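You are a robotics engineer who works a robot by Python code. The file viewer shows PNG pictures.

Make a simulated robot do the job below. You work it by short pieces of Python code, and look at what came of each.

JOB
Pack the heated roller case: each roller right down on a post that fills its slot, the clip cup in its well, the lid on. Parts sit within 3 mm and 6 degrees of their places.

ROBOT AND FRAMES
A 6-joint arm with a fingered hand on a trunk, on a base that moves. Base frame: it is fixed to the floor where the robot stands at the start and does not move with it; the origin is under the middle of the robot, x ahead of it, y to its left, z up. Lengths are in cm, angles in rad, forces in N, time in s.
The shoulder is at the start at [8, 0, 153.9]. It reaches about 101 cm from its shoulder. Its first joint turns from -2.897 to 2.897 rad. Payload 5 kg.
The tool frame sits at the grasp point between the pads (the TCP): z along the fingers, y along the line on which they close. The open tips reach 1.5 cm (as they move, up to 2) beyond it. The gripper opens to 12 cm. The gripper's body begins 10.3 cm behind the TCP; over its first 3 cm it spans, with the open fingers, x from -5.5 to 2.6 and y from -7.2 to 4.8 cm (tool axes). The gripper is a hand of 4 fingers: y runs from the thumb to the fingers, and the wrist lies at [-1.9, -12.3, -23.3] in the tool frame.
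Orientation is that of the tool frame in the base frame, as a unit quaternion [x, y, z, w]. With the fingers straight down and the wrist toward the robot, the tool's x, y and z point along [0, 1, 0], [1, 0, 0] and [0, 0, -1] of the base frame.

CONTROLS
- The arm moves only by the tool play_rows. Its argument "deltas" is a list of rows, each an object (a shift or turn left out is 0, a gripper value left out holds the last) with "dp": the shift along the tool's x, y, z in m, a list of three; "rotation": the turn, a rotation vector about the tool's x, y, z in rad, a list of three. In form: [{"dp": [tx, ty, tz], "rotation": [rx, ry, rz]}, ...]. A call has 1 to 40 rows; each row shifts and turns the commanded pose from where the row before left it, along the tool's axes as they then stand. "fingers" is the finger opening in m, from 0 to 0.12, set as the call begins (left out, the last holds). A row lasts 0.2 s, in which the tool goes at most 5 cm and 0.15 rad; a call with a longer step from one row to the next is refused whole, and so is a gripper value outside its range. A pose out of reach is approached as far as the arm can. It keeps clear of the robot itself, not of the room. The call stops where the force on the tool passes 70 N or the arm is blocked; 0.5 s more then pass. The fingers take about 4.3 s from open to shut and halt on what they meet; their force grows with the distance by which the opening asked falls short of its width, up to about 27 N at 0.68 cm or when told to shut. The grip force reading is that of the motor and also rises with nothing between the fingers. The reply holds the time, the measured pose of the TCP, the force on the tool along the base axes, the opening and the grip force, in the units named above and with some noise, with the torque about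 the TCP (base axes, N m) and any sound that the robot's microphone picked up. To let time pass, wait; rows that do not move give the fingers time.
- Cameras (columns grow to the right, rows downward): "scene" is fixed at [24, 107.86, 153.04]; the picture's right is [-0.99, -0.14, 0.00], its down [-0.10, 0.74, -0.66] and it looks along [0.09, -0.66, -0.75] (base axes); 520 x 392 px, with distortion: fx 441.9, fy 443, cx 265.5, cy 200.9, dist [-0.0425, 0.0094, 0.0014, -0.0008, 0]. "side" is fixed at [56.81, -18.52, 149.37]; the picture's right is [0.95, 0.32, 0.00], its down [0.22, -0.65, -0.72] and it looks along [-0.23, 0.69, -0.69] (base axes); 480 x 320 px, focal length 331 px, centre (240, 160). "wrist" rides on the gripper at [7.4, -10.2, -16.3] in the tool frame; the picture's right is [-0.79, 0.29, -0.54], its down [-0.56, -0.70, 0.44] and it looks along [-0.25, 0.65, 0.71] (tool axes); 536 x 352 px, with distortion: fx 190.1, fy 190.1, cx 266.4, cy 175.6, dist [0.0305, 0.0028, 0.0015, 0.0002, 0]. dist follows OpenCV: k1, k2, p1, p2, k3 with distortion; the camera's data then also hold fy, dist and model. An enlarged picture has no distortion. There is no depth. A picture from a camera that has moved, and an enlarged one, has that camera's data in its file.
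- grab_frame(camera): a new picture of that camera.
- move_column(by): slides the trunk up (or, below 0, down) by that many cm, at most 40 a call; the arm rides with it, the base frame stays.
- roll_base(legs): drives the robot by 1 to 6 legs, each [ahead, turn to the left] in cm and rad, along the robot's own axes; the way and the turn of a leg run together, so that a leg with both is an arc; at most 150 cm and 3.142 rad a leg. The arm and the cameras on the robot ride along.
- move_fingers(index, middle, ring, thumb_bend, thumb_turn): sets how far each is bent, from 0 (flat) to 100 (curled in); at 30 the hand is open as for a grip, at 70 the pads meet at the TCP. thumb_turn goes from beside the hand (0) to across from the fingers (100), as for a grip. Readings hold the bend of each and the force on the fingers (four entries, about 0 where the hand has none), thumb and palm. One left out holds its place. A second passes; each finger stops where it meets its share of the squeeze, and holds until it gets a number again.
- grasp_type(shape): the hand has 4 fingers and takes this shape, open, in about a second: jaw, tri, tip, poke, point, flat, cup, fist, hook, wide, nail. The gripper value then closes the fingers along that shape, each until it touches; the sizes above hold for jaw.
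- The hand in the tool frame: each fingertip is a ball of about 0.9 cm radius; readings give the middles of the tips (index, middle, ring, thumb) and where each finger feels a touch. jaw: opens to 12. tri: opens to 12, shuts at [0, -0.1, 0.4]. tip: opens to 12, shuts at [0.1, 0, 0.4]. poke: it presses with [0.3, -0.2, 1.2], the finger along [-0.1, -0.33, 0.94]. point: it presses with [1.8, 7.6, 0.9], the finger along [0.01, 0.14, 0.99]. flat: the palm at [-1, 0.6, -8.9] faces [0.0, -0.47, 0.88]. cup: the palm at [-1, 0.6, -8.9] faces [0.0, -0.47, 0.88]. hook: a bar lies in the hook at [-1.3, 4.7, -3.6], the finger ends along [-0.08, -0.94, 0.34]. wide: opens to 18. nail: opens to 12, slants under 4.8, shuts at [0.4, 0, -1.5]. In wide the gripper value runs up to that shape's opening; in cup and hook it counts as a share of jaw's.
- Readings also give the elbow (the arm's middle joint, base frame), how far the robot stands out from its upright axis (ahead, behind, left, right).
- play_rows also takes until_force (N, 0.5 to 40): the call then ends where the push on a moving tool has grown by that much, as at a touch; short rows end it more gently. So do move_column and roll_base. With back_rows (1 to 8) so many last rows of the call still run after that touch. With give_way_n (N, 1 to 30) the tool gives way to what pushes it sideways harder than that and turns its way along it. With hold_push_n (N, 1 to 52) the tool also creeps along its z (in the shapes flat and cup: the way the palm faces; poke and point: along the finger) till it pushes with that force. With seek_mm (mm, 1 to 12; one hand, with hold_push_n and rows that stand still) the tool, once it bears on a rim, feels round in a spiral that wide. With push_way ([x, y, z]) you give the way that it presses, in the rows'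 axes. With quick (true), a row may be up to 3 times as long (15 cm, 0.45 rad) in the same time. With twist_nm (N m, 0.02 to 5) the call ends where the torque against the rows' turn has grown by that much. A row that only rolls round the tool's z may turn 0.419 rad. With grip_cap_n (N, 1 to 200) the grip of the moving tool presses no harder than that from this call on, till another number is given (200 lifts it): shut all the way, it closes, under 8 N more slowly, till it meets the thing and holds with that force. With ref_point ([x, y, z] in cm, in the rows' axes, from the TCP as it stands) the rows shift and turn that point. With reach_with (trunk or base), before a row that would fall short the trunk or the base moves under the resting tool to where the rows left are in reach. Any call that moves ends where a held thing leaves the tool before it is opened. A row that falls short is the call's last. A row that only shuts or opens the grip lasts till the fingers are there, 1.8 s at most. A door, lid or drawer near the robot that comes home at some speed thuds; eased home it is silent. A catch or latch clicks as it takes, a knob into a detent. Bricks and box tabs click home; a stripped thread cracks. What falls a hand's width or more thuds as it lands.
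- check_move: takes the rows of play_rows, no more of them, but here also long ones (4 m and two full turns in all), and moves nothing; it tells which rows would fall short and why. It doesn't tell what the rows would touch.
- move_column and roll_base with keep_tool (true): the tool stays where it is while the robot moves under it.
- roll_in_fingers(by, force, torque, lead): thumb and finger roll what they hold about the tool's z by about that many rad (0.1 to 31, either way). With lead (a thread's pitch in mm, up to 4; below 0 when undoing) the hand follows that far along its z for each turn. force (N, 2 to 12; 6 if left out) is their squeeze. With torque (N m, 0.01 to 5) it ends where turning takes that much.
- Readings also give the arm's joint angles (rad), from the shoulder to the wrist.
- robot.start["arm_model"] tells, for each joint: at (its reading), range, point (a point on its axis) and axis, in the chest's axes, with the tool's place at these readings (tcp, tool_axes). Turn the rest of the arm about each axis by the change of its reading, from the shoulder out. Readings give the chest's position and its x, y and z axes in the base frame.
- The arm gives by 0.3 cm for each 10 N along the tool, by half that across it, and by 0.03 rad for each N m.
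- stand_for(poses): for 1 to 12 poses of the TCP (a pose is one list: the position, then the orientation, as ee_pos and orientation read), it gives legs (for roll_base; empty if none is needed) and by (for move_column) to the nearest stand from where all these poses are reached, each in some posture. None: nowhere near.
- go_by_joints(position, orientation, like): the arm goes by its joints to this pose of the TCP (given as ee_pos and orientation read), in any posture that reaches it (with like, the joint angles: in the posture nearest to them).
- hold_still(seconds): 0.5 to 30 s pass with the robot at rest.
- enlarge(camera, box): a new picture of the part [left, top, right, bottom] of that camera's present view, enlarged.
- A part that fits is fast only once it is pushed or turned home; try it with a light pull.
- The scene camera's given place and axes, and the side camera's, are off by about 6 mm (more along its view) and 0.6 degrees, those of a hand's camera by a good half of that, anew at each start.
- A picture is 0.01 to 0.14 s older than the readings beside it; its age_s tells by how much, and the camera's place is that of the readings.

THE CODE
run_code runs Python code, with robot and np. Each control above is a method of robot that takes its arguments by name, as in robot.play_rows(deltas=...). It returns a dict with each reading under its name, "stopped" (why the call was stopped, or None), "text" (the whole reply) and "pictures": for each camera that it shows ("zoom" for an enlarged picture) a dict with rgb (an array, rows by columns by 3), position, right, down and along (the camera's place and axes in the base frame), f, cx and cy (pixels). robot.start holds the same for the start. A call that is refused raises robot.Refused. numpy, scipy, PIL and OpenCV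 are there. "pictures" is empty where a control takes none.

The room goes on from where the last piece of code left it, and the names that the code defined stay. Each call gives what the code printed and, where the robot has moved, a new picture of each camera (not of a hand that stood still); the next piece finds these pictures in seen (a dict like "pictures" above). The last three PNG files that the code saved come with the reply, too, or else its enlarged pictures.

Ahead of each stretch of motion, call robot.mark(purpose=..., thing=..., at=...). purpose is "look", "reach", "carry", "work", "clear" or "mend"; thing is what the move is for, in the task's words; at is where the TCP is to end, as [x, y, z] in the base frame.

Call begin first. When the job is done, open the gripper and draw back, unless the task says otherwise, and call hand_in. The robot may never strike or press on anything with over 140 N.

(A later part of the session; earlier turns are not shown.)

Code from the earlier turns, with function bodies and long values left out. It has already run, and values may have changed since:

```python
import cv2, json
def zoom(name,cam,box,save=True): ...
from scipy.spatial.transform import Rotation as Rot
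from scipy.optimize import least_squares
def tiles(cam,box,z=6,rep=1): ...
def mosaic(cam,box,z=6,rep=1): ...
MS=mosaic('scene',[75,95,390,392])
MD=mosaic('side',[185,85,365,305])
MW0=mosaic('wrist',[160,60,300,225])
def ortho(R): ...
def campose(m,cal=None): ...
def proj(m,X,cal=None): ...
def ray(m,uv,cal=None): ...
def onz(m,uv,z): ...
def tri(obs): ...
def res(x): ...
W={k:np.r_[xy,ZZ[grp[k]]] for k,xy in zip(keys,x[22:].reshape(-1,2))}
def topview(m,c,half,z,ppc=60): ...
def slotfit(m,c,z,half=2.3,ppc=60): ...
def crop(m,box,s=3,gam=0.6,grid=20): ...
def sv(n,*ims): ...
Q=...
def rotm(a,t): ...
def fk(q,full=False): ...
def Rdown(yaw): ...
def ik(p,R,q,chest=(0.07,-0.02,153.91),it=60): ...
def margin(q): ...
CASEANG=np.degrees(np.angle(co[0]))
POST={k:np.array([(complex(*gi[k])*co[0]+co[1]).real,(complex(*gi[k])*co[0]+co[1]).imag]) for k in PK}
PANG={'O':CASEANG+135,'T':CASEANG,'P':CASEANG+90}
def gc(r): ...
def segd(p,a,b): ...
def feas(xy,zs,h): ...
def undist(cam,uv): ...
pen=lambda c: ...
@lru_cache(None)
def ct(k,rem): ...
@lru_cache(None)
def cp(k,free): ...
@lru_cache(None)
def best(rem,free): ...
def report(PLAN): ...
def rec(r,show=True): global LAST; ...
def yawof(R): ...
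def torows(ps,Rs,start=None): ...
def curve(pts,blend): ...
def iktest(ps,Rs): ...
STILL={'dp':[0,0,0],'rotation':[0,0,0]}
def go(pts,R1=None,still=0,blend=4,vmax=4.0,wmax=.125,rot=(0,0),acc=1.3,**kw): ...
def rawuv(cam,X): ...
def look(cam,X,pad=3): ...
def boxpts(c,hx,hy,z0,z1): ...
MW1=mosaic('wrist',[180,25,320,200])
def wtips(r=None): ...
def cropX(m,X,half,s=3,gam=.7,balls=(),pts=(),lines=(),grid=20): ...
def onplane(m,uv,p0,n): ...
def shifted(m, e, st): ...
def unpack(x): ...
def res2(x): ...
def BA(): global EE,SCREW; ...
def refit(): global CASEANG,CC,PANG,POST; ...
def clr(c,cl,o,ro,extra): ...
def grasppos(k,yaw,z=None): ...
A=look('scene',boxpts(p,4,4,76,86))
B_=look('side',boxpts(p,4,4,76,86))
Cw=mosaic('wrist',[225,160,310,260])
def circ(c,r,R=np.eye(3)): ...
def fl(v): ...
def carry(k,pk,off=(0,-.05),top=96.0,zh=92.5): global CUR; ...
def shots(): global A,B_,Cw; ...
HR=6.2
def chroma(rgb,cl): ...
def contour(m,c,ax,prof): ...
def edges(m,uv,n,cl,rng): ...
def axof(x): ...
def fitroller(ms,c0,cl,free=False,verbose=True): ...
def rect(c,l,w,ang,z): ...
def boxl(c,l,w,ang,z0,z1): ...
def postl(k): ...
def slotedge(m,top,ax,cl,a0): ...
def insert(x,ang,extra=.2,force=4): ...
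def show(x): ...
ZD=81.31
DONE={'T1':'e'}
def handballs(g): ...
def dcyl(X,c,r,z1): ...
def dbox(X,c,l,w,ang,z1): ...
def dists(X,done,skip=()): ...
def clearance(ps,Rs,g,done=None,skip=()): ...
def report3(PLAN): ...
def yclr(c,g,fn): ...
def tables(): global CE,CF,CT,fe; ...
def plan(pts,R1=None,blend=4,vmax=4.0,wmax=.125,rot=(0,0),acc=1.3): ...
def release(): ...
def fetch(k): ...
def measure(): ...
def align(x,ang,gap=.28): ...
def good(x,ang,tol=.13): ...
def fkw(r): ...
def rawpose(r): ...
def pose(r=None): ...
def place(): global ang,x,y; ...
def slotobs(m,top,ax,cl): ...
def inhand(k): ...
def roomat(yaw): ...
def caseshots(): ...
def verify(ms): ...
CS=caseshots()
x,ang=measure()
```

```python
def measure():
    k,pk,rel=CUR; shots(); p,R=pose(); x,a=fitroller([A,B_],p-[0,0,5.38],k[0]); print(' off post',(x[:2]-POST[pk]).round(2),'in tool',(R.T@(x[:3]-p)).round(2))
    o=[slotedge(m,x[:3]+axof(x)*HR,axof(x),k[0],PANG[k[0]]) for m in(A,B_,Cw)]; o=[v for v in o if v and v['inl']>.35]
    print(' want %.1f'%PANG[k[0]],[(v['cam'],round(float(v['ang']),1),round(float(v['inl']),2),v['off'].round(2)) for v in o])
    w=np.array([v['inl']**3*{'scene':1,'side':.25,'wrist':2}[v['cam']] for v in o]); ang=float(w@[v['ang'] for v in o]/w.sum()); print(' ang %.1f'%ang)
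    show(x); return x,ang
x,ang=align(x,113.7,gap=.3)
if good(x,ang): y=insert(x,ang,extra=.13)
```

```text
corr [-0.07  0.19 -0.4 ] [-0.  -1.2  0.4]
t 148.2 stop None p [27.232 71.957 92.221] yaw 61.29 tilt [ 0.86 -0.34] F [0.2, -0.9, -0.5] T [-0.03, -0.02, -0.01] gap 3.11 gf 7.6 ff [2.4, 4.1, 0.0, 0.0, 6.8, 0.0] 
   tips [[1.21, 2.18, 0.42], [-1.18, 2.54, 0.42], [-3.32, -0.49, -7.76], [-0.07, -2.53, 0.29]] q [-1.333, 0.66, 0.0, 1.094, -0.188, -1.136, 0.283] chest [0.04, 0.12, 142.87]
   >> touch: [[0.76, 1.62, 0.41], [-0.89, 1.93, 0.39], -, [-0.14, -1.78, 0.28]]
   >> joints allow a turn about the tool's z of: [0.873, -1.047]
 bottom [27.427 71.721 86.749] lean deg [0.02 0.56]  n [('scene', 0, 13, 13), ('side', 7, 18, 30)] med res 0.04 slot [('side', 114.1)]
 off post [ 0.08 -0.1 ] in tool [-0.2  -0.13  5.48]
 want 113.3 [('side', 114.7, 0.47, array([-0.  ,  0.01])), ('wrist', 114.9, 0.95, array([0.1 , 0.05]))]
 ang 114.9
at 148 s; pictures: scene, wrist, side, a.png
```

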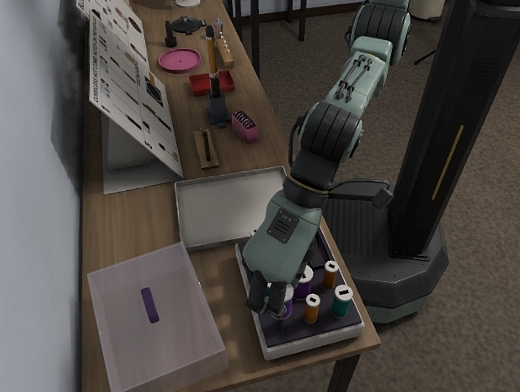

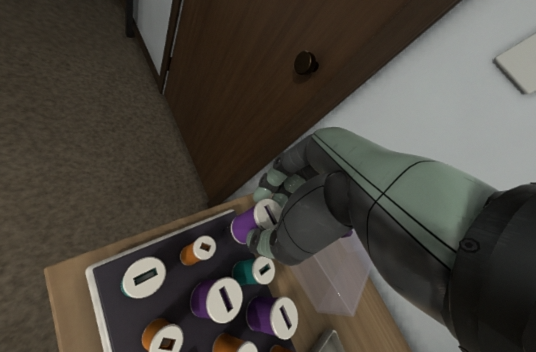

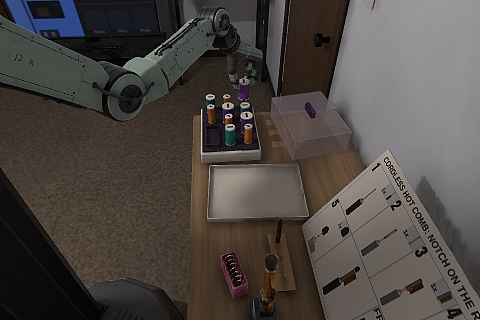

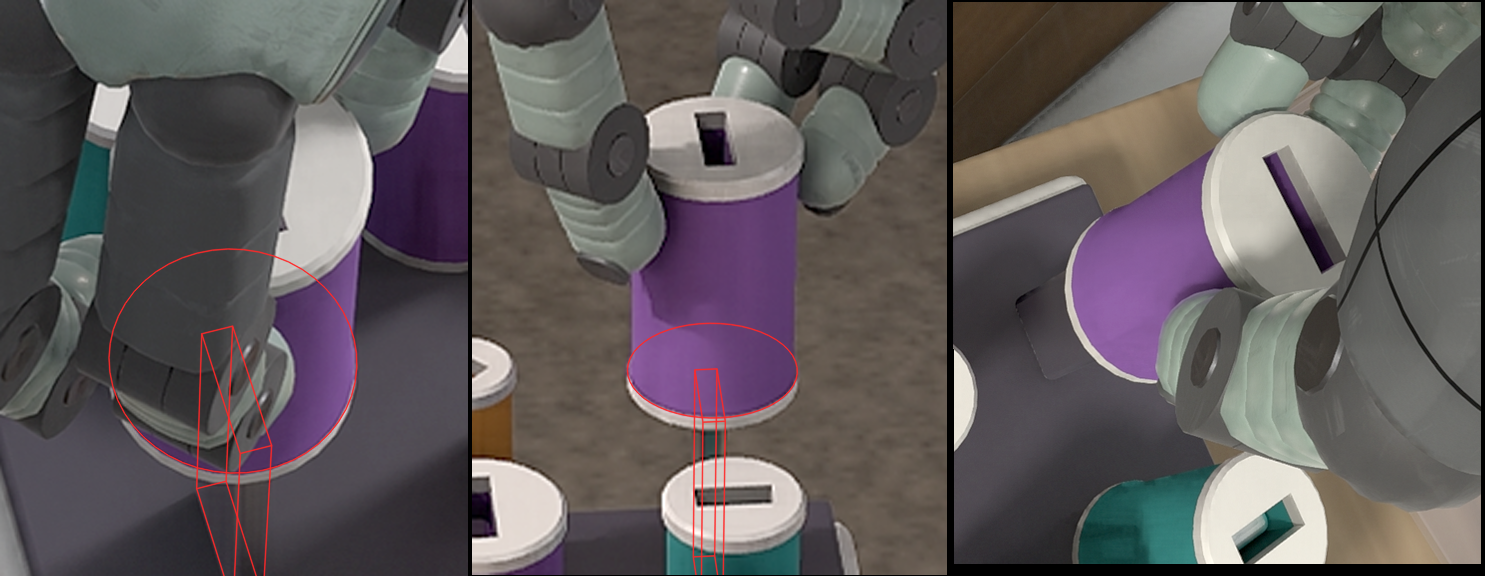

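```python
y=insert(x,ang,extra=.13)
```

```text
corr [-0.08  0.05  0.  ] turn -1.5 gap 0.33
t 151.7 stop None p [26.969 71.985 86.602] yaw 59.26 tilt [0.86 0.12] F [2.2, 0.2, 2.4] T [0.01, -0.01, 0.01] gap 3.13 gf 7.5 ff [3.1, 4.5, 0.0, 0.0, 6.7, 0.1] 
   tips [[1.32, 2.28, 0.38], [-1.18, 2.54, 0.42], [-3.32, -0.49, -7.76], [0.03, -2.48, 0.32]] q [-1.342, 0.656, 0.0, 0.935, -0.234, -0.977, 0.37] chest [0.02, 0.08, 142.88]
   >> touch: [[0.78, 1.71, 0.41], [-0.92, 1.89, 0.43], -, [0.01, -1.71, 0.24]]
   >> joints allow a turn about the tool's z of: [0.698, -1.047]
 bottom [27.34  71.822 81.306] lean deg [-0.32 -0.25]  n [('scene', 0, 12, 13), ('side', 7, 8, 7)] med res 0.22 slot [('side', 111.6)]
 off post [-0.01 -0.  ] above deck -0.00
at 152 s; pictures: scene, wrist, side, a.png
```

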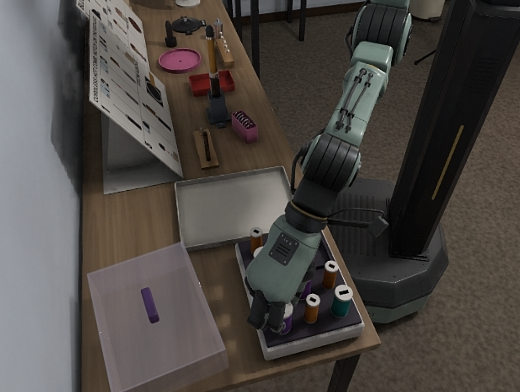

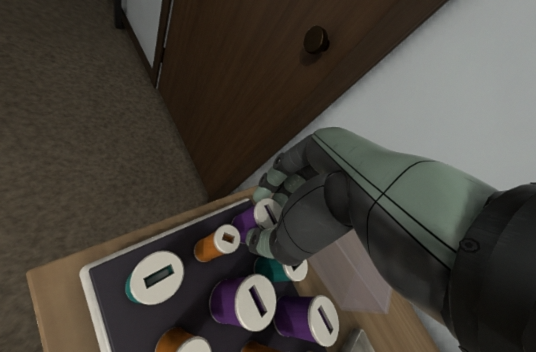

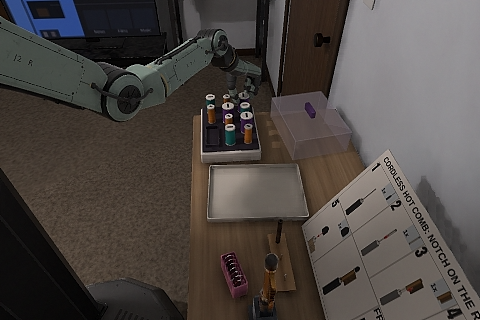

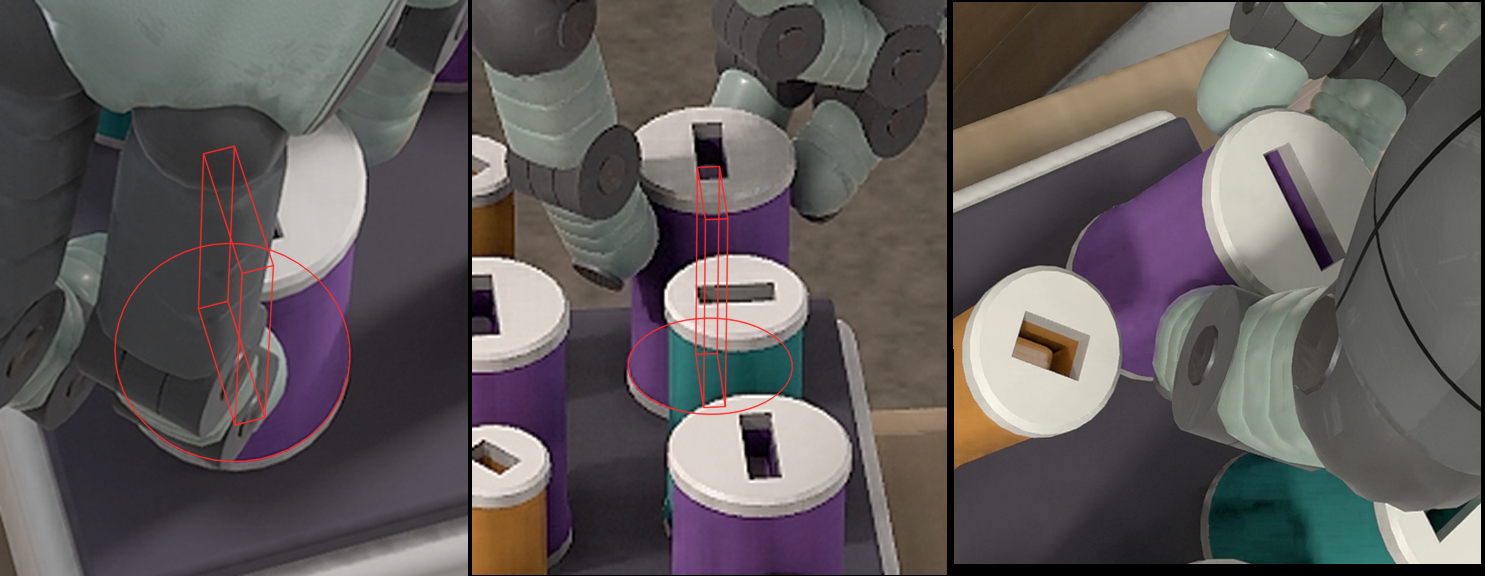

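```python
for k,v in Q.items(): W[k]=tri([(m,np.array(uv)) for m,uv in zip((MS,MD,MW0),v) if uv])[0]
cu=np.array([W['cup%d'%i] for i in(1,2,3,4)]); print(cu,cu.mean(0))
def rectfit(obs,x0):
    # obs: (mosaic, pixel on an outer edge of the rectangle); x = cx,cy,z,l,w,ang
    def f(x):
        a=np.radians(x[5]); r=[]
        for m,uv in obs:
            d=onz(m,np.array(uv,float),x[2])[:2]-x[:2]; r.append(max(abs(d@[np.cos(a),np.sin(a)])-x[3]/2,abs(d@[-np.sin(a),np.cos(a)])-x[4]/2))
        return np.array(r)
    s=least_squares(f,x0); print(s.x,np.abs(s.fun).max()); return s.x
ua=np.array([np.cos(np.radians(CASEANG)),np.sin(np.radians(CASEANG))]); va=np.array([-ua[1],ua[0]])
WELL=CC-5.49*(ua+va); print('well',WELL)
def rotview(m,c,ang,hl,hw,z,ppc=70,gam=.6,rects=()):
    a=np.radians(ang); u=np.array([np.cos(a),np.sin(a),0]); v=np.array([-u[1],u[0],0]); nx,ny=int(2*hl*ppc),int(2*hw*ppc)
    gx,gy=np.meshgrid((np.arange(nx)-(nx-1)/2)/ppc,-(np.arange(ny)-(ny-1)/2)/ppc); uv=proj(m,np.r_[c[:2],z]+gx[...,None]*u+gy[...,None]*v).astype(np.float32)
    im=((cv2.remap(m['rgb'],uv[...,0],uv[...,1],cv2.INTER_CUBIC)/255.)**gam*255).astype(np.uint8)
    for l,w in rects: cv2.rectangle(im,(int(round((nx-1)/2-l/2*ppc)),int(round((ny-1)/2-w/2*ppc))),(int(round((nx-1)/2+l/2*ppc)),int(round((ny-1)/2+w/2*ppc))),(0,255,0),1)
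    return im
CUP=cu.mean(0); d=(cu[2]+cu[3]-cu[0]-cu[1]); CUPA=np.degrees(np.arctan2(d[1],d[0])); print(CUPA)
sv('a',np.vstack([rotview(m,CUP,CUPA,5,2.5,CUP[2],rects=[(8.2,3.4)]) for m in(MS,MD)]),np.vstack([rotview(m,WELL,CASEANG+90,5,2.5,82.55,gam=.45,rects=[(8.5,3.7)]) for m in(MS,MD)]))
CB=mosaic('scene',[165,15,255,140]); CB2=mosaic('side',[230,245,310,320]); sv('b',crop(CB,[0,0,540,760],1.2,.7,50),crop(CB2,[0,0,480,450],1.8,.7,50))
sv('c',crop(MS,[380,1140,550,1400],3,.8),crop(MD,[700,90,810,215],5,.8),crop(MW1,[355,180,520,320],4,.8))
```

```text
[[47.764 13.177 81.175]
 [45.041 10.887 81.043]
 [39.791 17.33  81.077]
 [42.417 19.493 81.131]] [43.753 15.222 81.106]
well [22.699 54.871]
129.70733528037204
at 152 s; pictures: a.png, b.png, c.png
```

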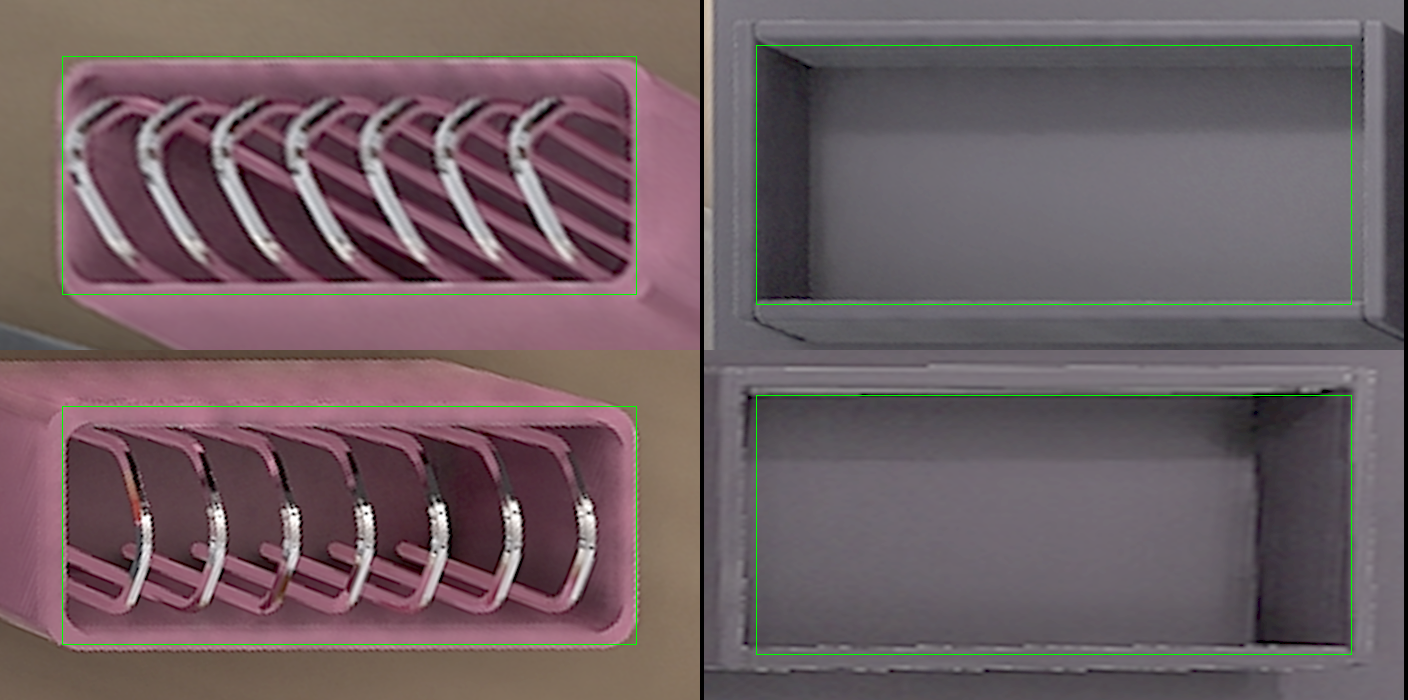

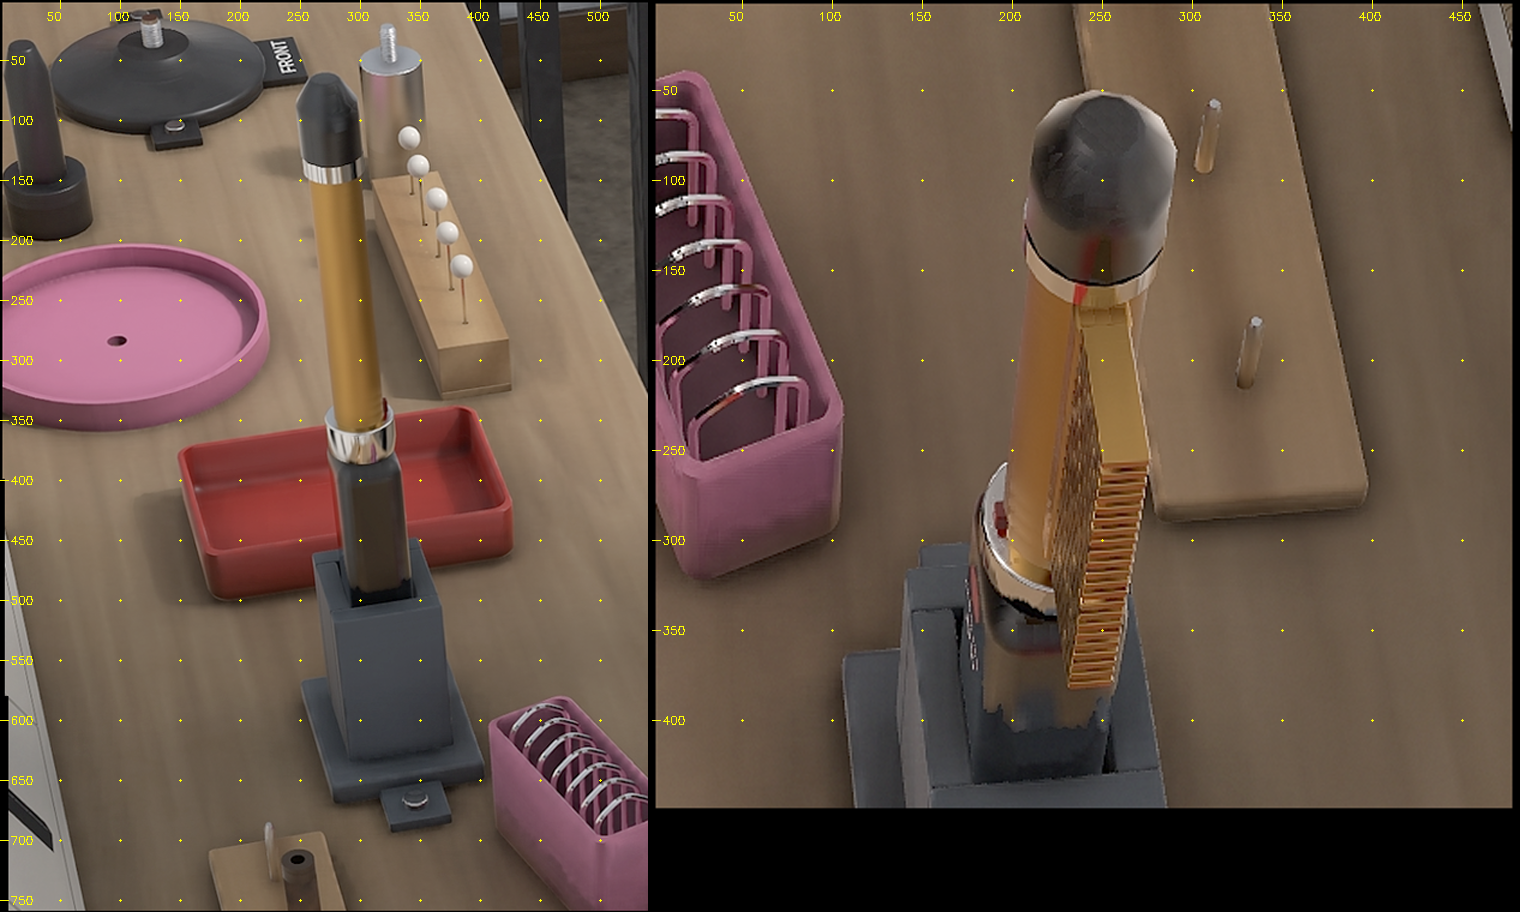

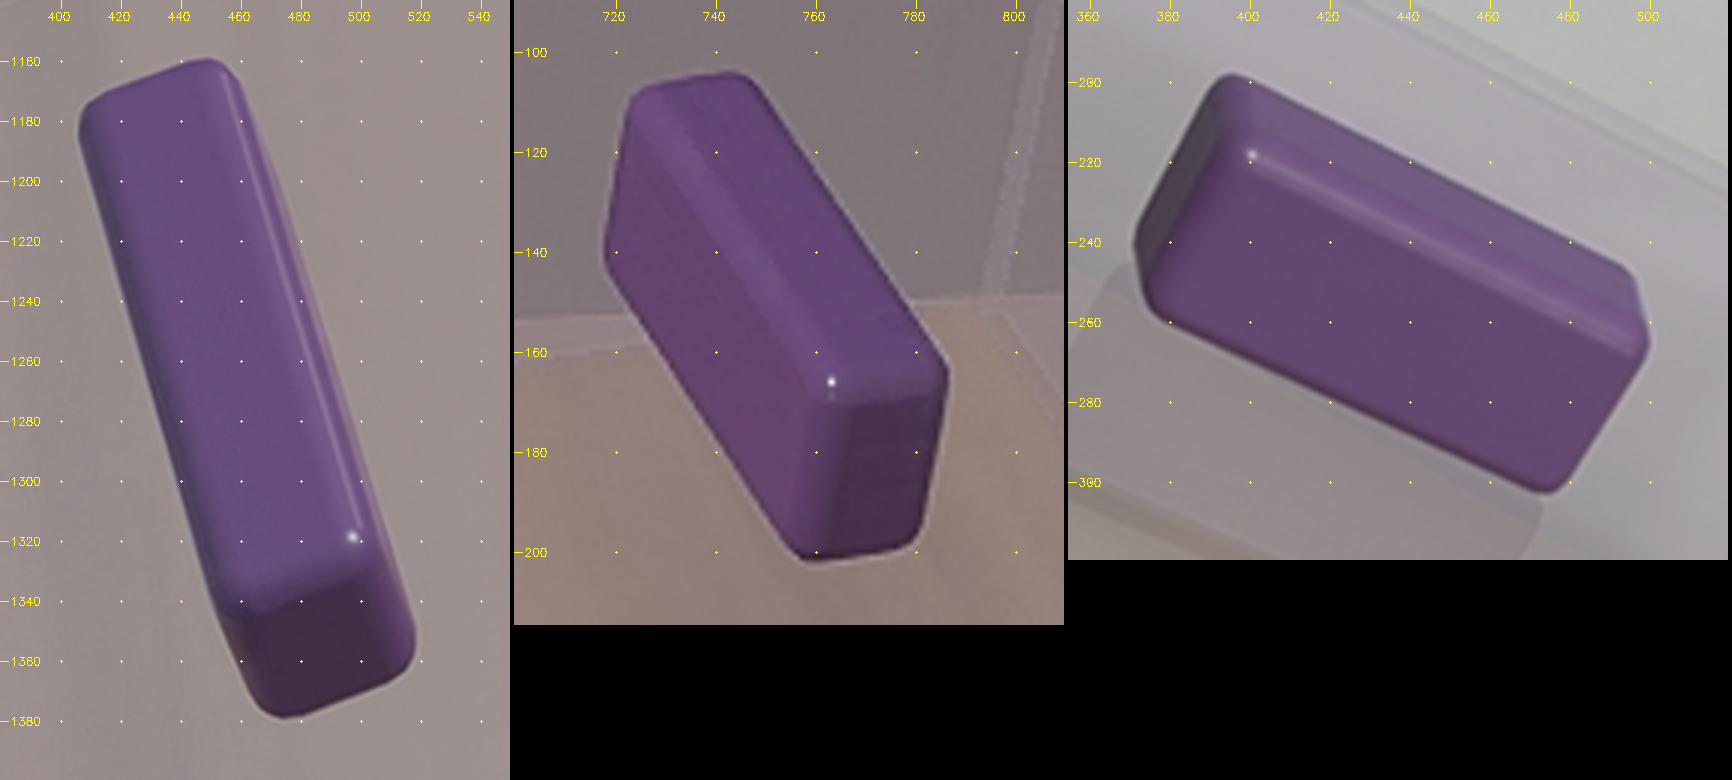

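```python
from scipy.spatial import ConvexHull
COMB=tri([(CB,np.array((269,67))),(CB2,np.array((253,72)))]); print('comb',COMB); COMB=COMB[0]
print('stand',[onz(CB,np.array(uv,float),76.).round(1) for uv in((278,670),(403,652),(325,692),(375,684))])
def rbox(l,w,h,r,rz):
    P=[]
    for sx,sy,a0 in((1,1,0),(-1,1,90),(-1,-1,180),(1,-1,270)):
        for a in np.radians(a0+np.linspace(0,90,5)):
            for e in np.radians([0,45,90]):
                rr=r-rz+rz*np.cos(e)
                for z in(rz-rz*np.sin(e),h-rz+rz*np.sin(e)): P.append([sx*(l/2-r)+rr*np.cos(a),sy*(w/2-r)+rr*np.sin(a),z])
    return np.array(P)
def Rbox(x): return Rot.from_rotvec([-x[4],x[3],0]).as_matrix()@Rot.from_rotvec([0,0,x[5]]).as_matrix()
_chroma=chroma
def chroma(rgb,cl):
    if cl=='K': r,g,b=[rgb[...,i] for i in range(3)]; return np.minimum((r-g)/(r+g+b+12)/.2,(b-g)/(r+g+b+12)/.1+.6)
    if cl=='H': r,g,b=[rgb[...,i] for i in range(3)]; return (b-g)/(r+g+b+12)/.2
    return _chroma(rgb,cl)
def fitbox(ms,x0,dims,cl,free=(0,1,2,3,4,5)):
    x=np.r_[x0,dims]; free=list(free); xi=x.copy()
    hull=lambda m,x: ConvexHull(proj(m,x[:3]+rbox(*x[6:])@Rbox(x).T))
    for rng in(10,6,3,2.5):
        E=[]
        for m in ms:
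            H=hull(m,x); V=H.points[np.r_[H.vertices,H.vertices[0]]]; s=np.r_[0,np.cumsum(np.linalg.norm(np.diff(V,axis=0),axis=1))]; t=np.linspace(1,s[-1]-1,140)
            at=lambda t:np.c_[np.interp(t,s,V[:,0]),np.interp(t,s,V[:,1])]; uv=at(t); d=at(t+.5)-at(t-.5); n=np.c_[d[:,1],-d[:,0]]; n/=np.linalg.norm(n,axis=1)[:,None]; n*=np.sign(((uv-V.mean(0))*n).sum(1))[:,None]
            e=edges(m,uv,n,cl,rng); ok=np.isfinite(e); E.append((m,(uv+n*e[:,None])[ok]))
        def f(y):
            z=x.copy(); z[free]=y; r=[(y-xi[free])*.5]
            for m,q in E:
                eq=hull(m,z).equations; r.append((q@eq[:,:2].T+eq[:,2]).max(1))
            return np.concatenate(r)
        so=least_squares(f,x[free],loss='soft_l1' if rng>4 else 'cauchy',f_scale=.7); x[free]=so.x
    print(' box',x[:3],'lean',np.degrees(x[3:5]).round(2),'ang %.2f'%np.degrees(x[5]),x[6:],[len(q) for m,q in E],'res %.2f'%np.median(np.abs(so.fun)))
    return x
xc=fitbox([MS,MD],np.r_[CUP[:2],76,0,0,np.radians(CUPA)],[8.4,3.4,5.05,.45,.06],'K',(0,1,2,5,6,7,8,9))
CUPD=xc[6:]; xc2=fitbox([MS,MD],xc[:6],CUPD,'K')
Ls=np.array([W[k] for k in('L1','L2','L4','L3')]); LIDC=Ls.mean(0); d=Ls[2]+Ls[3]-Ls[0]-Ls[1]; LIDA=np.degrees(np.arctan2(d[1],d[0])); print(LIDC,LIDA,np.linalg.norm(np.diff(np.vstack([Ls,Ls[:1]]),axis=0),axis=1))
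xh=fitbox([MS,MD],np.r_[LIDC,0,0,np.radians(LIDA)],[6,1.6,2.4,.35,.35],'H',(0,1,2,5,6,7,8))
```

```text
comb (array([ 52.83 ,   8.197, 103.024]), [array([0.3, 0. ]), array([0.5, 0. ])])
stand [array([54.2, 12.4, 76. ]), array([48.7, 10.3, 76. ]), array([51.7, 13.7, 76. ]), array([49.5, 12.8, 76. ])]
 box [43.824 15.211 76.217] lean [0. 0.] ang 129.94 [8.425 3.487 4.859 0.446 0.06 ] [120, 130] res 0.24
 box [43.827 15.216 76.216] lean [-0.04 -0.1 ] ang 129.94 [8.425 3.487 4.859 0.446 0.06 ] [119, 128] res 0.23
[49.709 73.416 84.124] 122.23756207629327 [18.459 23.851 18.571 23.799]
 box [49.699 73.448 84.233] lean [0. 0.] ang 122.17 [5.96  1.554 2.554 0.35  0.35 ] [140, 140] res 0.24
at 152 s; pictures: none, as the robot has not moved
```

```python
release()
CUPYAW=np.degrees(xc[5])-90; R1=Rdown(CUPYAW); tc=np.r_[xc[:2],80.45]-R1[:,0]*.08+R1[:,1]*.05
robot.mark(purpose='reach',thing='clip cup',at=fl(tc))
p,R=pose(); d=(tc-p)[:2]; d/=np.linalg.norm(d)
go([np.r_[p[:2],91.8],np.r_[p[:2]+3*d,93]],Rdown(57),blend=[(2,3)],rot=(3,0))
rec(robot.grasp_type(shape='tip'))
go([np.r_[tc[:2],92],tc],R1,blend=[(9,6)],rot=(0,6),fingers=.052)
CS=caseshots(); verify(CS)
p,R=pose(); A=look('scene',boxpts(p,6,6,76,88)); B_=look('side',boxpts(p,6,6,76,88)); Cw=mosaic('wrist',[200,160,320,280]); sv('a',A['rgb'],B_['rgb'],Cw['rgb'])
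```

```text
t 153.2 stop None p [26.97  71.964 86.525] yaw 59.26 tilt [ 0.91 -0.13] F [0.1, -0.1, 0.0] T [0.01, -0.01, 0.0] gap 4.23 gf 0.0 ff [0.0, 0.0, 0.0, 0.0, 0.0, 0.0] 
   tips [[1.18, 2.93, 0.48], [-1.21, 3.0, 0.42], [-3.26, -0.8, -6.89], [-0.09, -3.12, 0.25]] q [-1.342, 0.656, 0.0, 0.934, -0.234, -0.976, 0.372] chest [0.01, 0.11, 142.87]
   >> mean force: [0.7, 0.24, 0.78]
   >> joints allow a turn about the tool's z of: [0.698, -1.047]
7 rows; ik (np.float64(0.78), np.float64(0.07), array([-1.32,  0.58,  0.  ,  1.25, -0.21, -1.22,  0.33]))
t 155.1 stop None p [27.831 69.152 93.112] yaw 57.59 tilt [-0.05  0.25] F [-0.5, 0.7, 0.3] T [0.0, -0.02, -0.03] gap 4.28 gf 0.0 ff [0.0, 0.0, 0.0, 0.0, 0.0, 0.0] 
   tips [[1.08, 3.03, 0.46], [-1.21, 3.0, 0.42], [-3.31, -0.85, -6.47], [-0.09, -3.12, 0.25]] q [-1.318, 0.583, 0.0, 1.257, -0.197, -1.218, 0.323] chest [0.01, 0.1, 142.87]
   >> joints allow a turn about the tool's z of: [1.222, -1.396]
t 156.0 stop None p [27.831 69.14  93.11 ] yaw 57.59 tilt [0.06 0.22] F [0.1, 0.6, -0.3] T [-0.02, -0.04, -0.07] gap 11.56 gf 0.0 ff [0.0, 0.0, 0.1, 0.0, 0.0, 0.0] 
   tips [[0.39, 6.72, 0.39], [-1.37, -0.28, -5.1], [-3.31, -0.85, -6.47], [-0.05, -6.95, 0.17]] q [-1.318, 0.583, 0.0, 1.257, -0.197, -1.218, 0.323] chest [0.01, 0.09, 142.87]
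22 rows; ik (np.float64(0.32), np.float64(0.12), array([-0.2 , -0.24,  0.  ,  1.96,  0.32, -1.16, -0.54]))
t 160.8 stop None p [43.728 14.877 80.535] yaw 39.95 tilt [-0.05 -0.1 ] F [-0.1, -0.2, 0.6] T [0.02, 0.0, 0.02] gap 5.22 gf 0.1 ff [0.1, 0.0, 0.0, 0.0, 0.0, 0.0] 
   tips [[0.03, 3.46, 0.54], [-1.18, -0.43, -5.58], [-3.31, -0.85, -6.47], [-0.01, -3.56, 0.44]] q [-0.197, -0.243, 0.0, 1.967, 0.319, -1.162, -0.543] chest [0.01, 0.07, 142.87]
   >> joints allow a turn about the tool's z of: [0.175, -1.571]
T1 e top off [ 0.03 -0.   -0.01] turn 0.1 [1.0, 0.5]
O1 a top off [ 0.   -0.   -0.01] turn 0.6 [0.94, 0.74]
O4 g top off [ 0.03  0.04 -0.02] turn -0.4 [1.0, 0.56]
P3 f top off [ 0.02  0.01 -0.01] turn 1.2 [1.0, 0.48]
T2 b top off [ 0.04 -0.02 -0.02] turn 0.1 [0.98, 0.57]
T3 j top off [-0.09  0.05 -0.01] turn -0.3 [1.0, 0.78]
O2 d top off [-0.05  0.01 -0.01] turn -1.3 [0.97, 0.62]
P2 c top off [ 0.02 -0.    0.01] turn -0.1 [1.0, 0.48]
O3 i top off [-0.05 -0.01 -0.02] turn -0.6 [0.91, 0.79]
P1 h top off [-0.06  0.01 -0.01] turn -0.0 [1.0, 0.52]
at 161 s; pictures: scene, wrist, side, a.png
```

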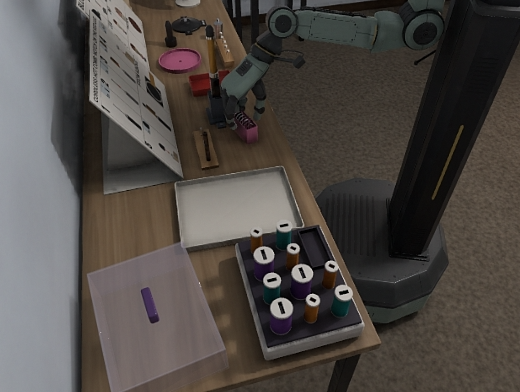

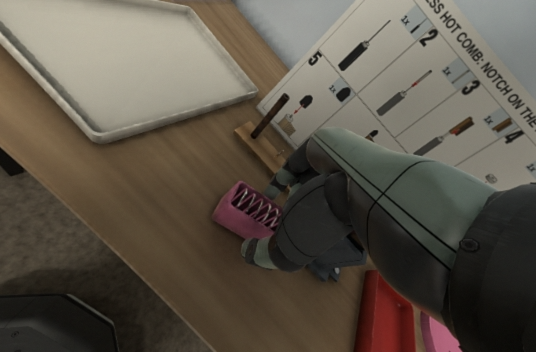

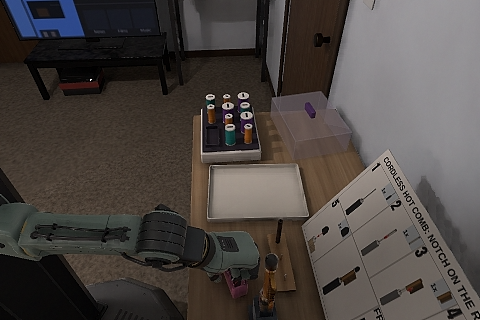

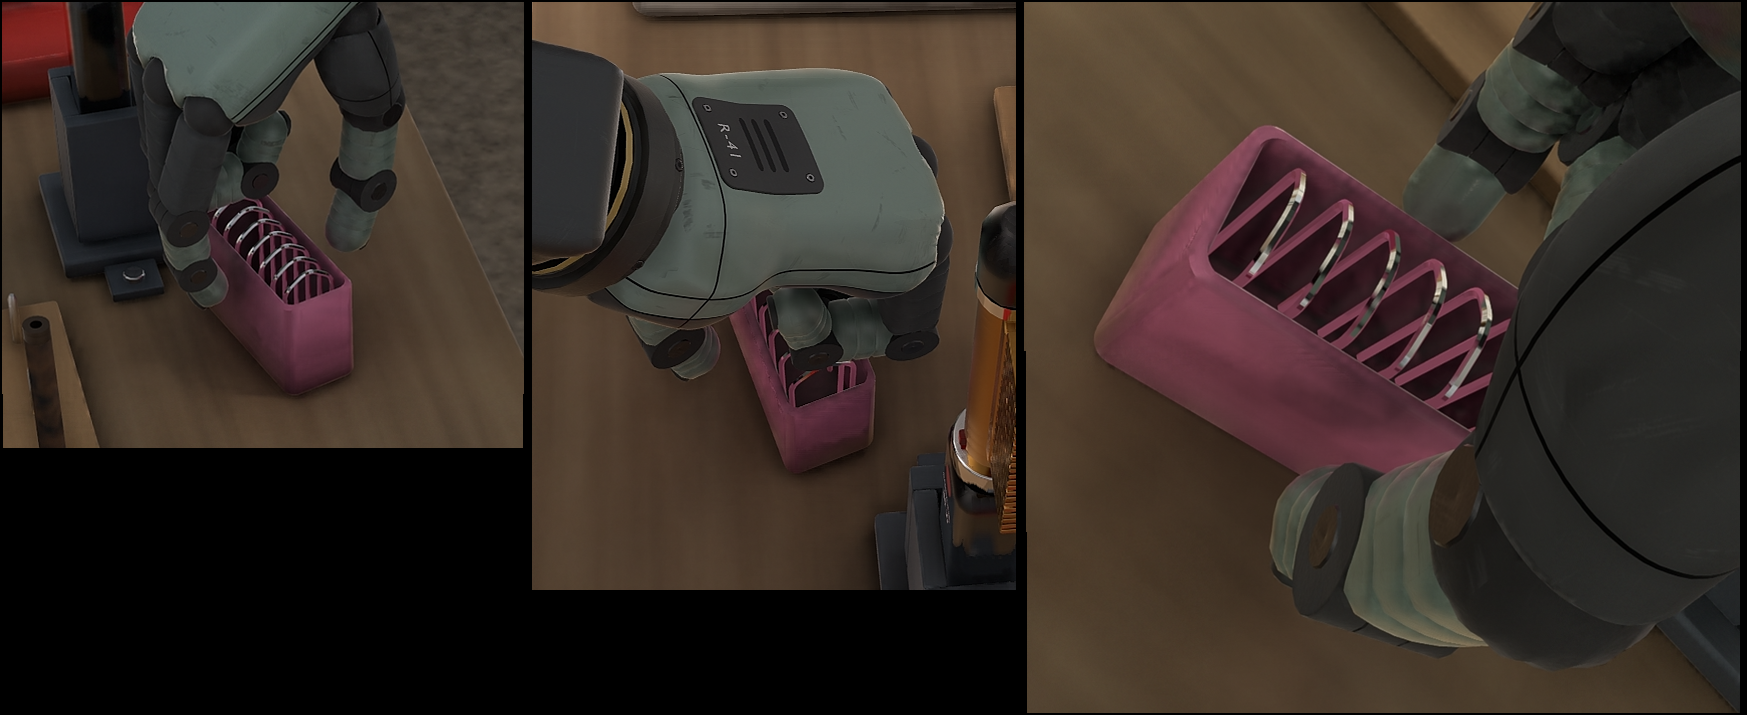

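```python
tc=np.r_[xc[:2],80.5]+R1[:,1]*.03
rec(robot.play_rows(deltas=torows([tc],[pose()[1]])+[STILL]*8,fingers=0.0,grip_cap_n=10))
def cupshots(z0=-7,z1=4):
    global A,B_,Cw
    p,R=pose(); A=look('scene',boxpts(p,6,6,p[2]+z0,p[2]+z1)); B_=look('side',boxpts(p,6,6,p[2]+z0,p[2]+z1)); Cw=mosaic('wrist',[190,160,310,280])
cupshots(); xg=fitbox([A,B_],xc[:6],CUPD,'K'); sv('a',A['rgb'],B_['rgb'],Cw['rgb'])
```

```text
t 163.1 stop None p [43.789 15.341 80.487] yaw 39.95 tilt [-0.05 -0.1 ] F [0.1, -0.9, 0.0] T [0.0, 0.04, 0.02] gap 2.94 gf 10.2 ff [9.2, 0.1, 0.0, 0.1, 9.4, 0.1] 
   tips [[0.12, 2.41, 0.57], [-1.12, -0.4, -6.67], [-3.36, -0.55, -7.63], [-0.02, -2.55, 0.32]] q [-0.213, -0.239, 0.0, 1.963, 0.311, -1.157, -0.527] chest [0.01, 0.07, 142.87]
   >> mean force: [0.01, 0.2, 0.22]
   >> touch: [[0.12, 1.75, 0.52], -, -, [-0.01, -1.79, 0.36]]
   >> joints allow a turn about the tool's z of: [2.094, -1.571]
 box [43.792 15.248 76.143] lean [ 0.33 -0.2 ] ang 131.42 [8.425 3.487 4.859 0.446 0.06 ] [95, 52] res 0.20
at 163 s; pictures: scene, wrist, side, a.png
```

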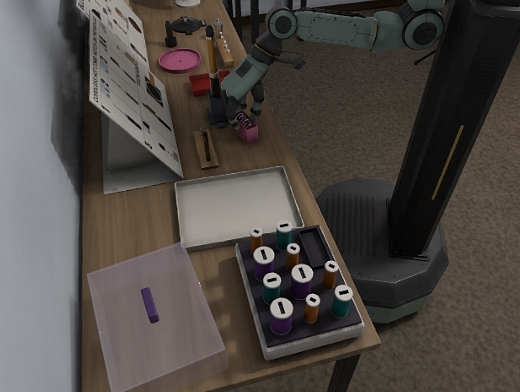

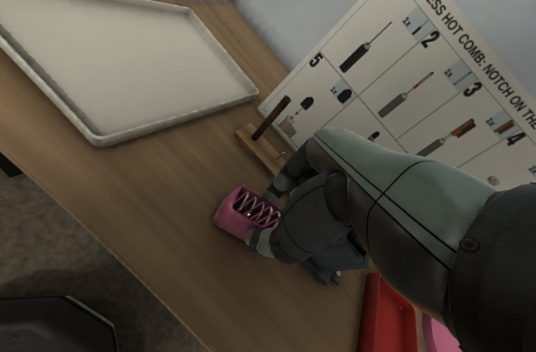

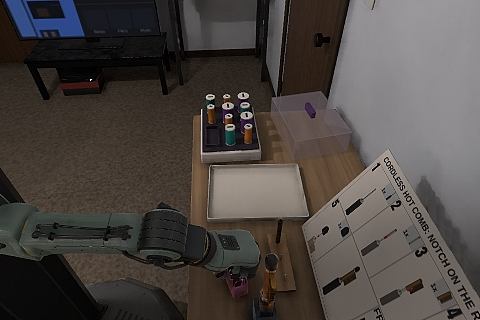

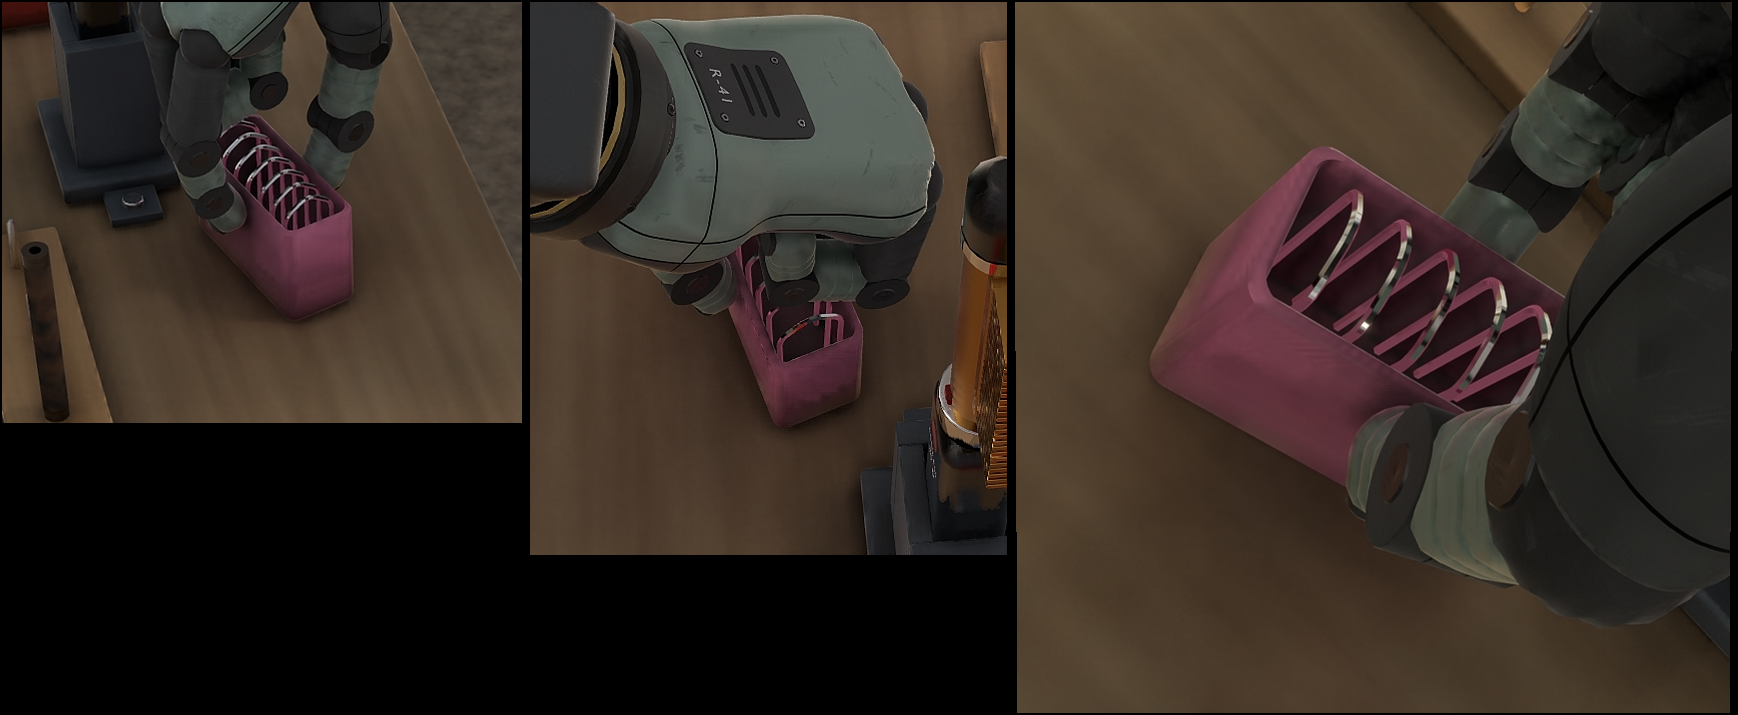

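```python
p,R=pose(); dy=(CASEANG+90)-np.degrees(xg[5]); R1=Rdown(yawof(R)+dy); off=R.T@(np.r_[xg[:2],p[2]]-p); t=np.r_[WELL,87.9]-R1@off
robot.mark(purpose='carry',thing='clip cup',at=fl([t[0],t[1],85.85]))
go([np.r_[p[:2],90],np.r_[t[:2],95.5],t],R1,blend=[(6,7),(7,4.5)],rot=(4,4),vmax=3.6)
def cupmeasure():
    cupshots(); p,R=pose(); x=fitbox([A,B_],np.r_[p[:2],p[2]-4.3,0,0,np.radians(CASEANG+90)],CUPD,'K'); x=fitbox([A,B_],x[:6],CUPD,'K')
    d=x[:2]-WELL; print(' off well across %.2f along %.2f turn %.2f'%(d@ua,d@va,np.degrees(x[5])-CASEANG-90))
    L=[x[:3]+l@Rbox(x).T for l in boxl([0,0],x[6],x[7],0,0,x[8])]+[rect(WELL,8.7,3.7,CASEANG+90,82.55)]; c=x[:3]+[0,0,2]
    sv('a',cropX(A,c,(170,220),1.8,lines=L,grid=0),cropX(B_,c,(110,140),2.7,lines=L,grid=0),Cw['rgb']); return x
xw=cupmeasure()
```

```text
21 rows; ik (np.float64(0.3), np.float64(0.15), array([-1.49,  0.28,  0.  ,  1.59, -0.57, -1.55,  1.02]))
t 167.7 stop None p [22.977 54.987 87.806] yaw 21.44 tilt [ 0.12 -0.22] F [-0.1, -0.3, -1.2] T [0.01, -0.01, -0.03] gap 2.94 gf 9.8 ff [9.2, 0.0, 0.0, 0.0, 9.2, 0.1] 
   tips [[0.12, 2.41, 0.57], [-1.07, -0.19, -7.0], [-3.32, -0.39, -7.79], [0.01, -2.42, 0.41]] q [-1.485, 0.288, 0.0, 1.576, -0.571, -1.548, 1.03] chest [0.01, 0.1, 142.87]
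   >> touch: [[0.08, 1.69, 0.53], -, -, [0.13, -1.76, 0.45]]
   >> joints allow a turn about the tool's z of: [1.047, -3.316]
 box [22.91  54.924 83.385] lean [ 0.49 -1.01] ang 111.46 [8.425 3.487 4.859 0.446 0.06 ] [90, 91] res 0.27
 box [22.911 54.924 83.383] lean [ 0.46 -0.97] ang 111.47 [8.425 3.487 4.859 0.446 0.06 ] [90, 91] res 0.30
 off well across 0.22 along -0.04 turn -1.86
at 168 s; pictures: scene, wrist, side, a.png
```

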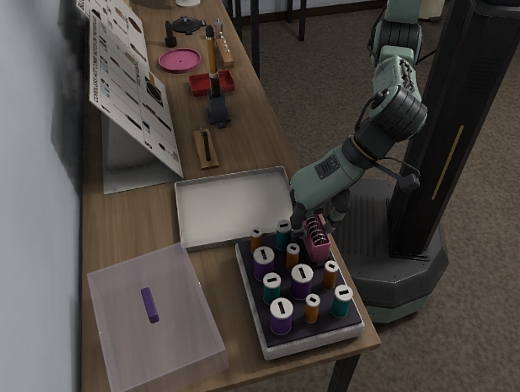

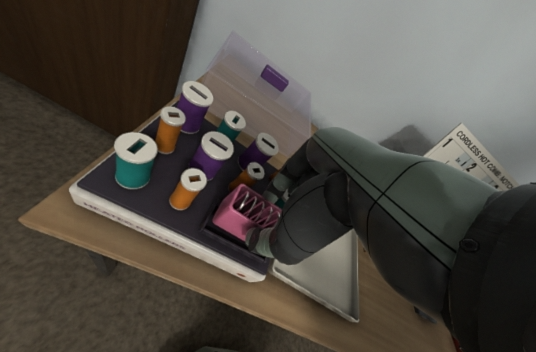

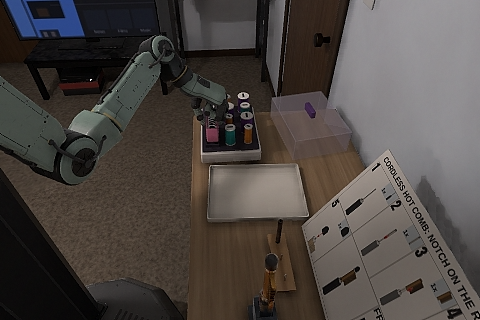

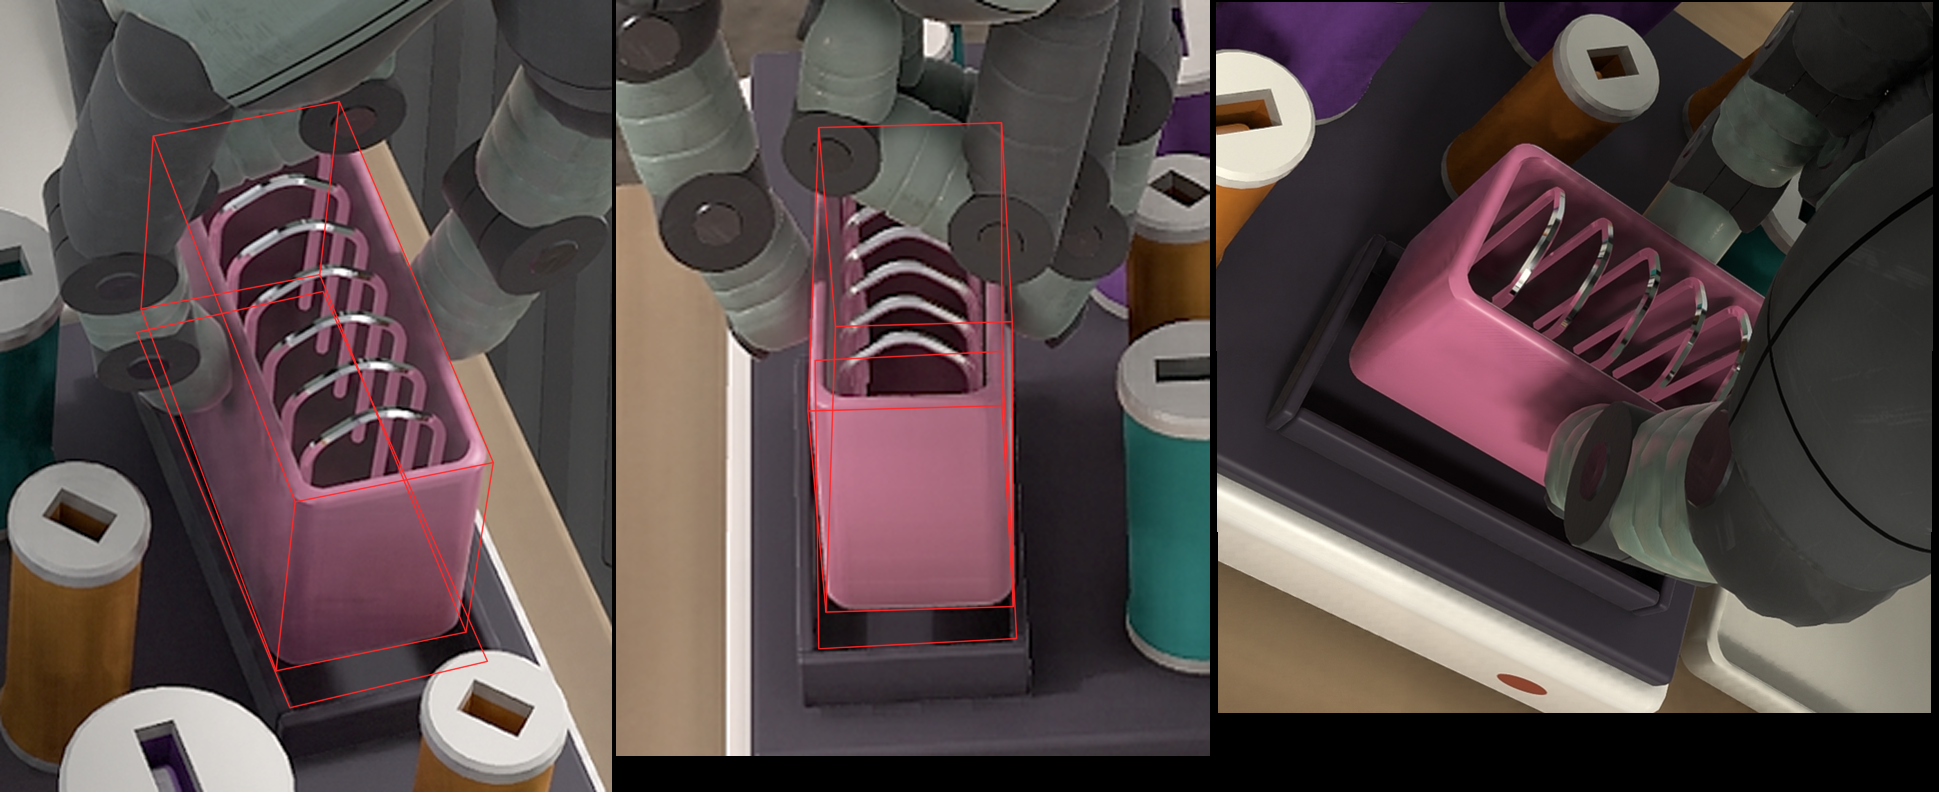

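```python
x1=fitbox([A,B_],xw[:6],CUPD,'K',(0,1,2,3,4,5,7,8))
x2=fitbox([A,B_],xw[:6],[8.4,3.42,5.05,.45,.06],'K')
x3=fitbox([A,B_,Cw],xw[:6],[8.4,3.42,5.05,.45,.06],'K',(0,1,2,3,4,5,6,7,8))
x4=fitbox([Cw],xw[:6],[8.4,3.42,5.05,.45,.06],'K')
for x_ in(x1,x2,x3): d=x_[:2]-WELL; print('across %.2f along %.2f turn %.2f'%(d@ua,d@va,np.degrees(x_[5])-CASEANG-90))
```

```text
box [22.911 54.898 83.378] lean [ 0.55 -0.6 ] ang 111.52 [8.425 3.505 4.875 0.446 0.06 ] [91, 91] res 0.30
 box [22.931 54.917 83.341] lean [ 0.14 -0.57] ang 111.46 [8.4  3.42 5.05 0.45 0.06] [89, 91] res 0.51
 box [22.844 54.96  83.237] lean [ 0.41 -0.04] ang 111.95 [8.347 3.537 4.843 0.45  0.06 ] [91, 92, 82] res 0.43
 box [22.688 54.928 83.535] lean [-2.06 -0.03] ang 111.41 [8.4  3.42 5.05 0.45 0.06] [81] res 0.21
across 0.21 along -0.06 turn -1.81
across 0.23 along -0.05 turn -1.87
across 0.17 along 0.02 turn -1.38
at 168 s; pictures: none, as the robot has not moved
```

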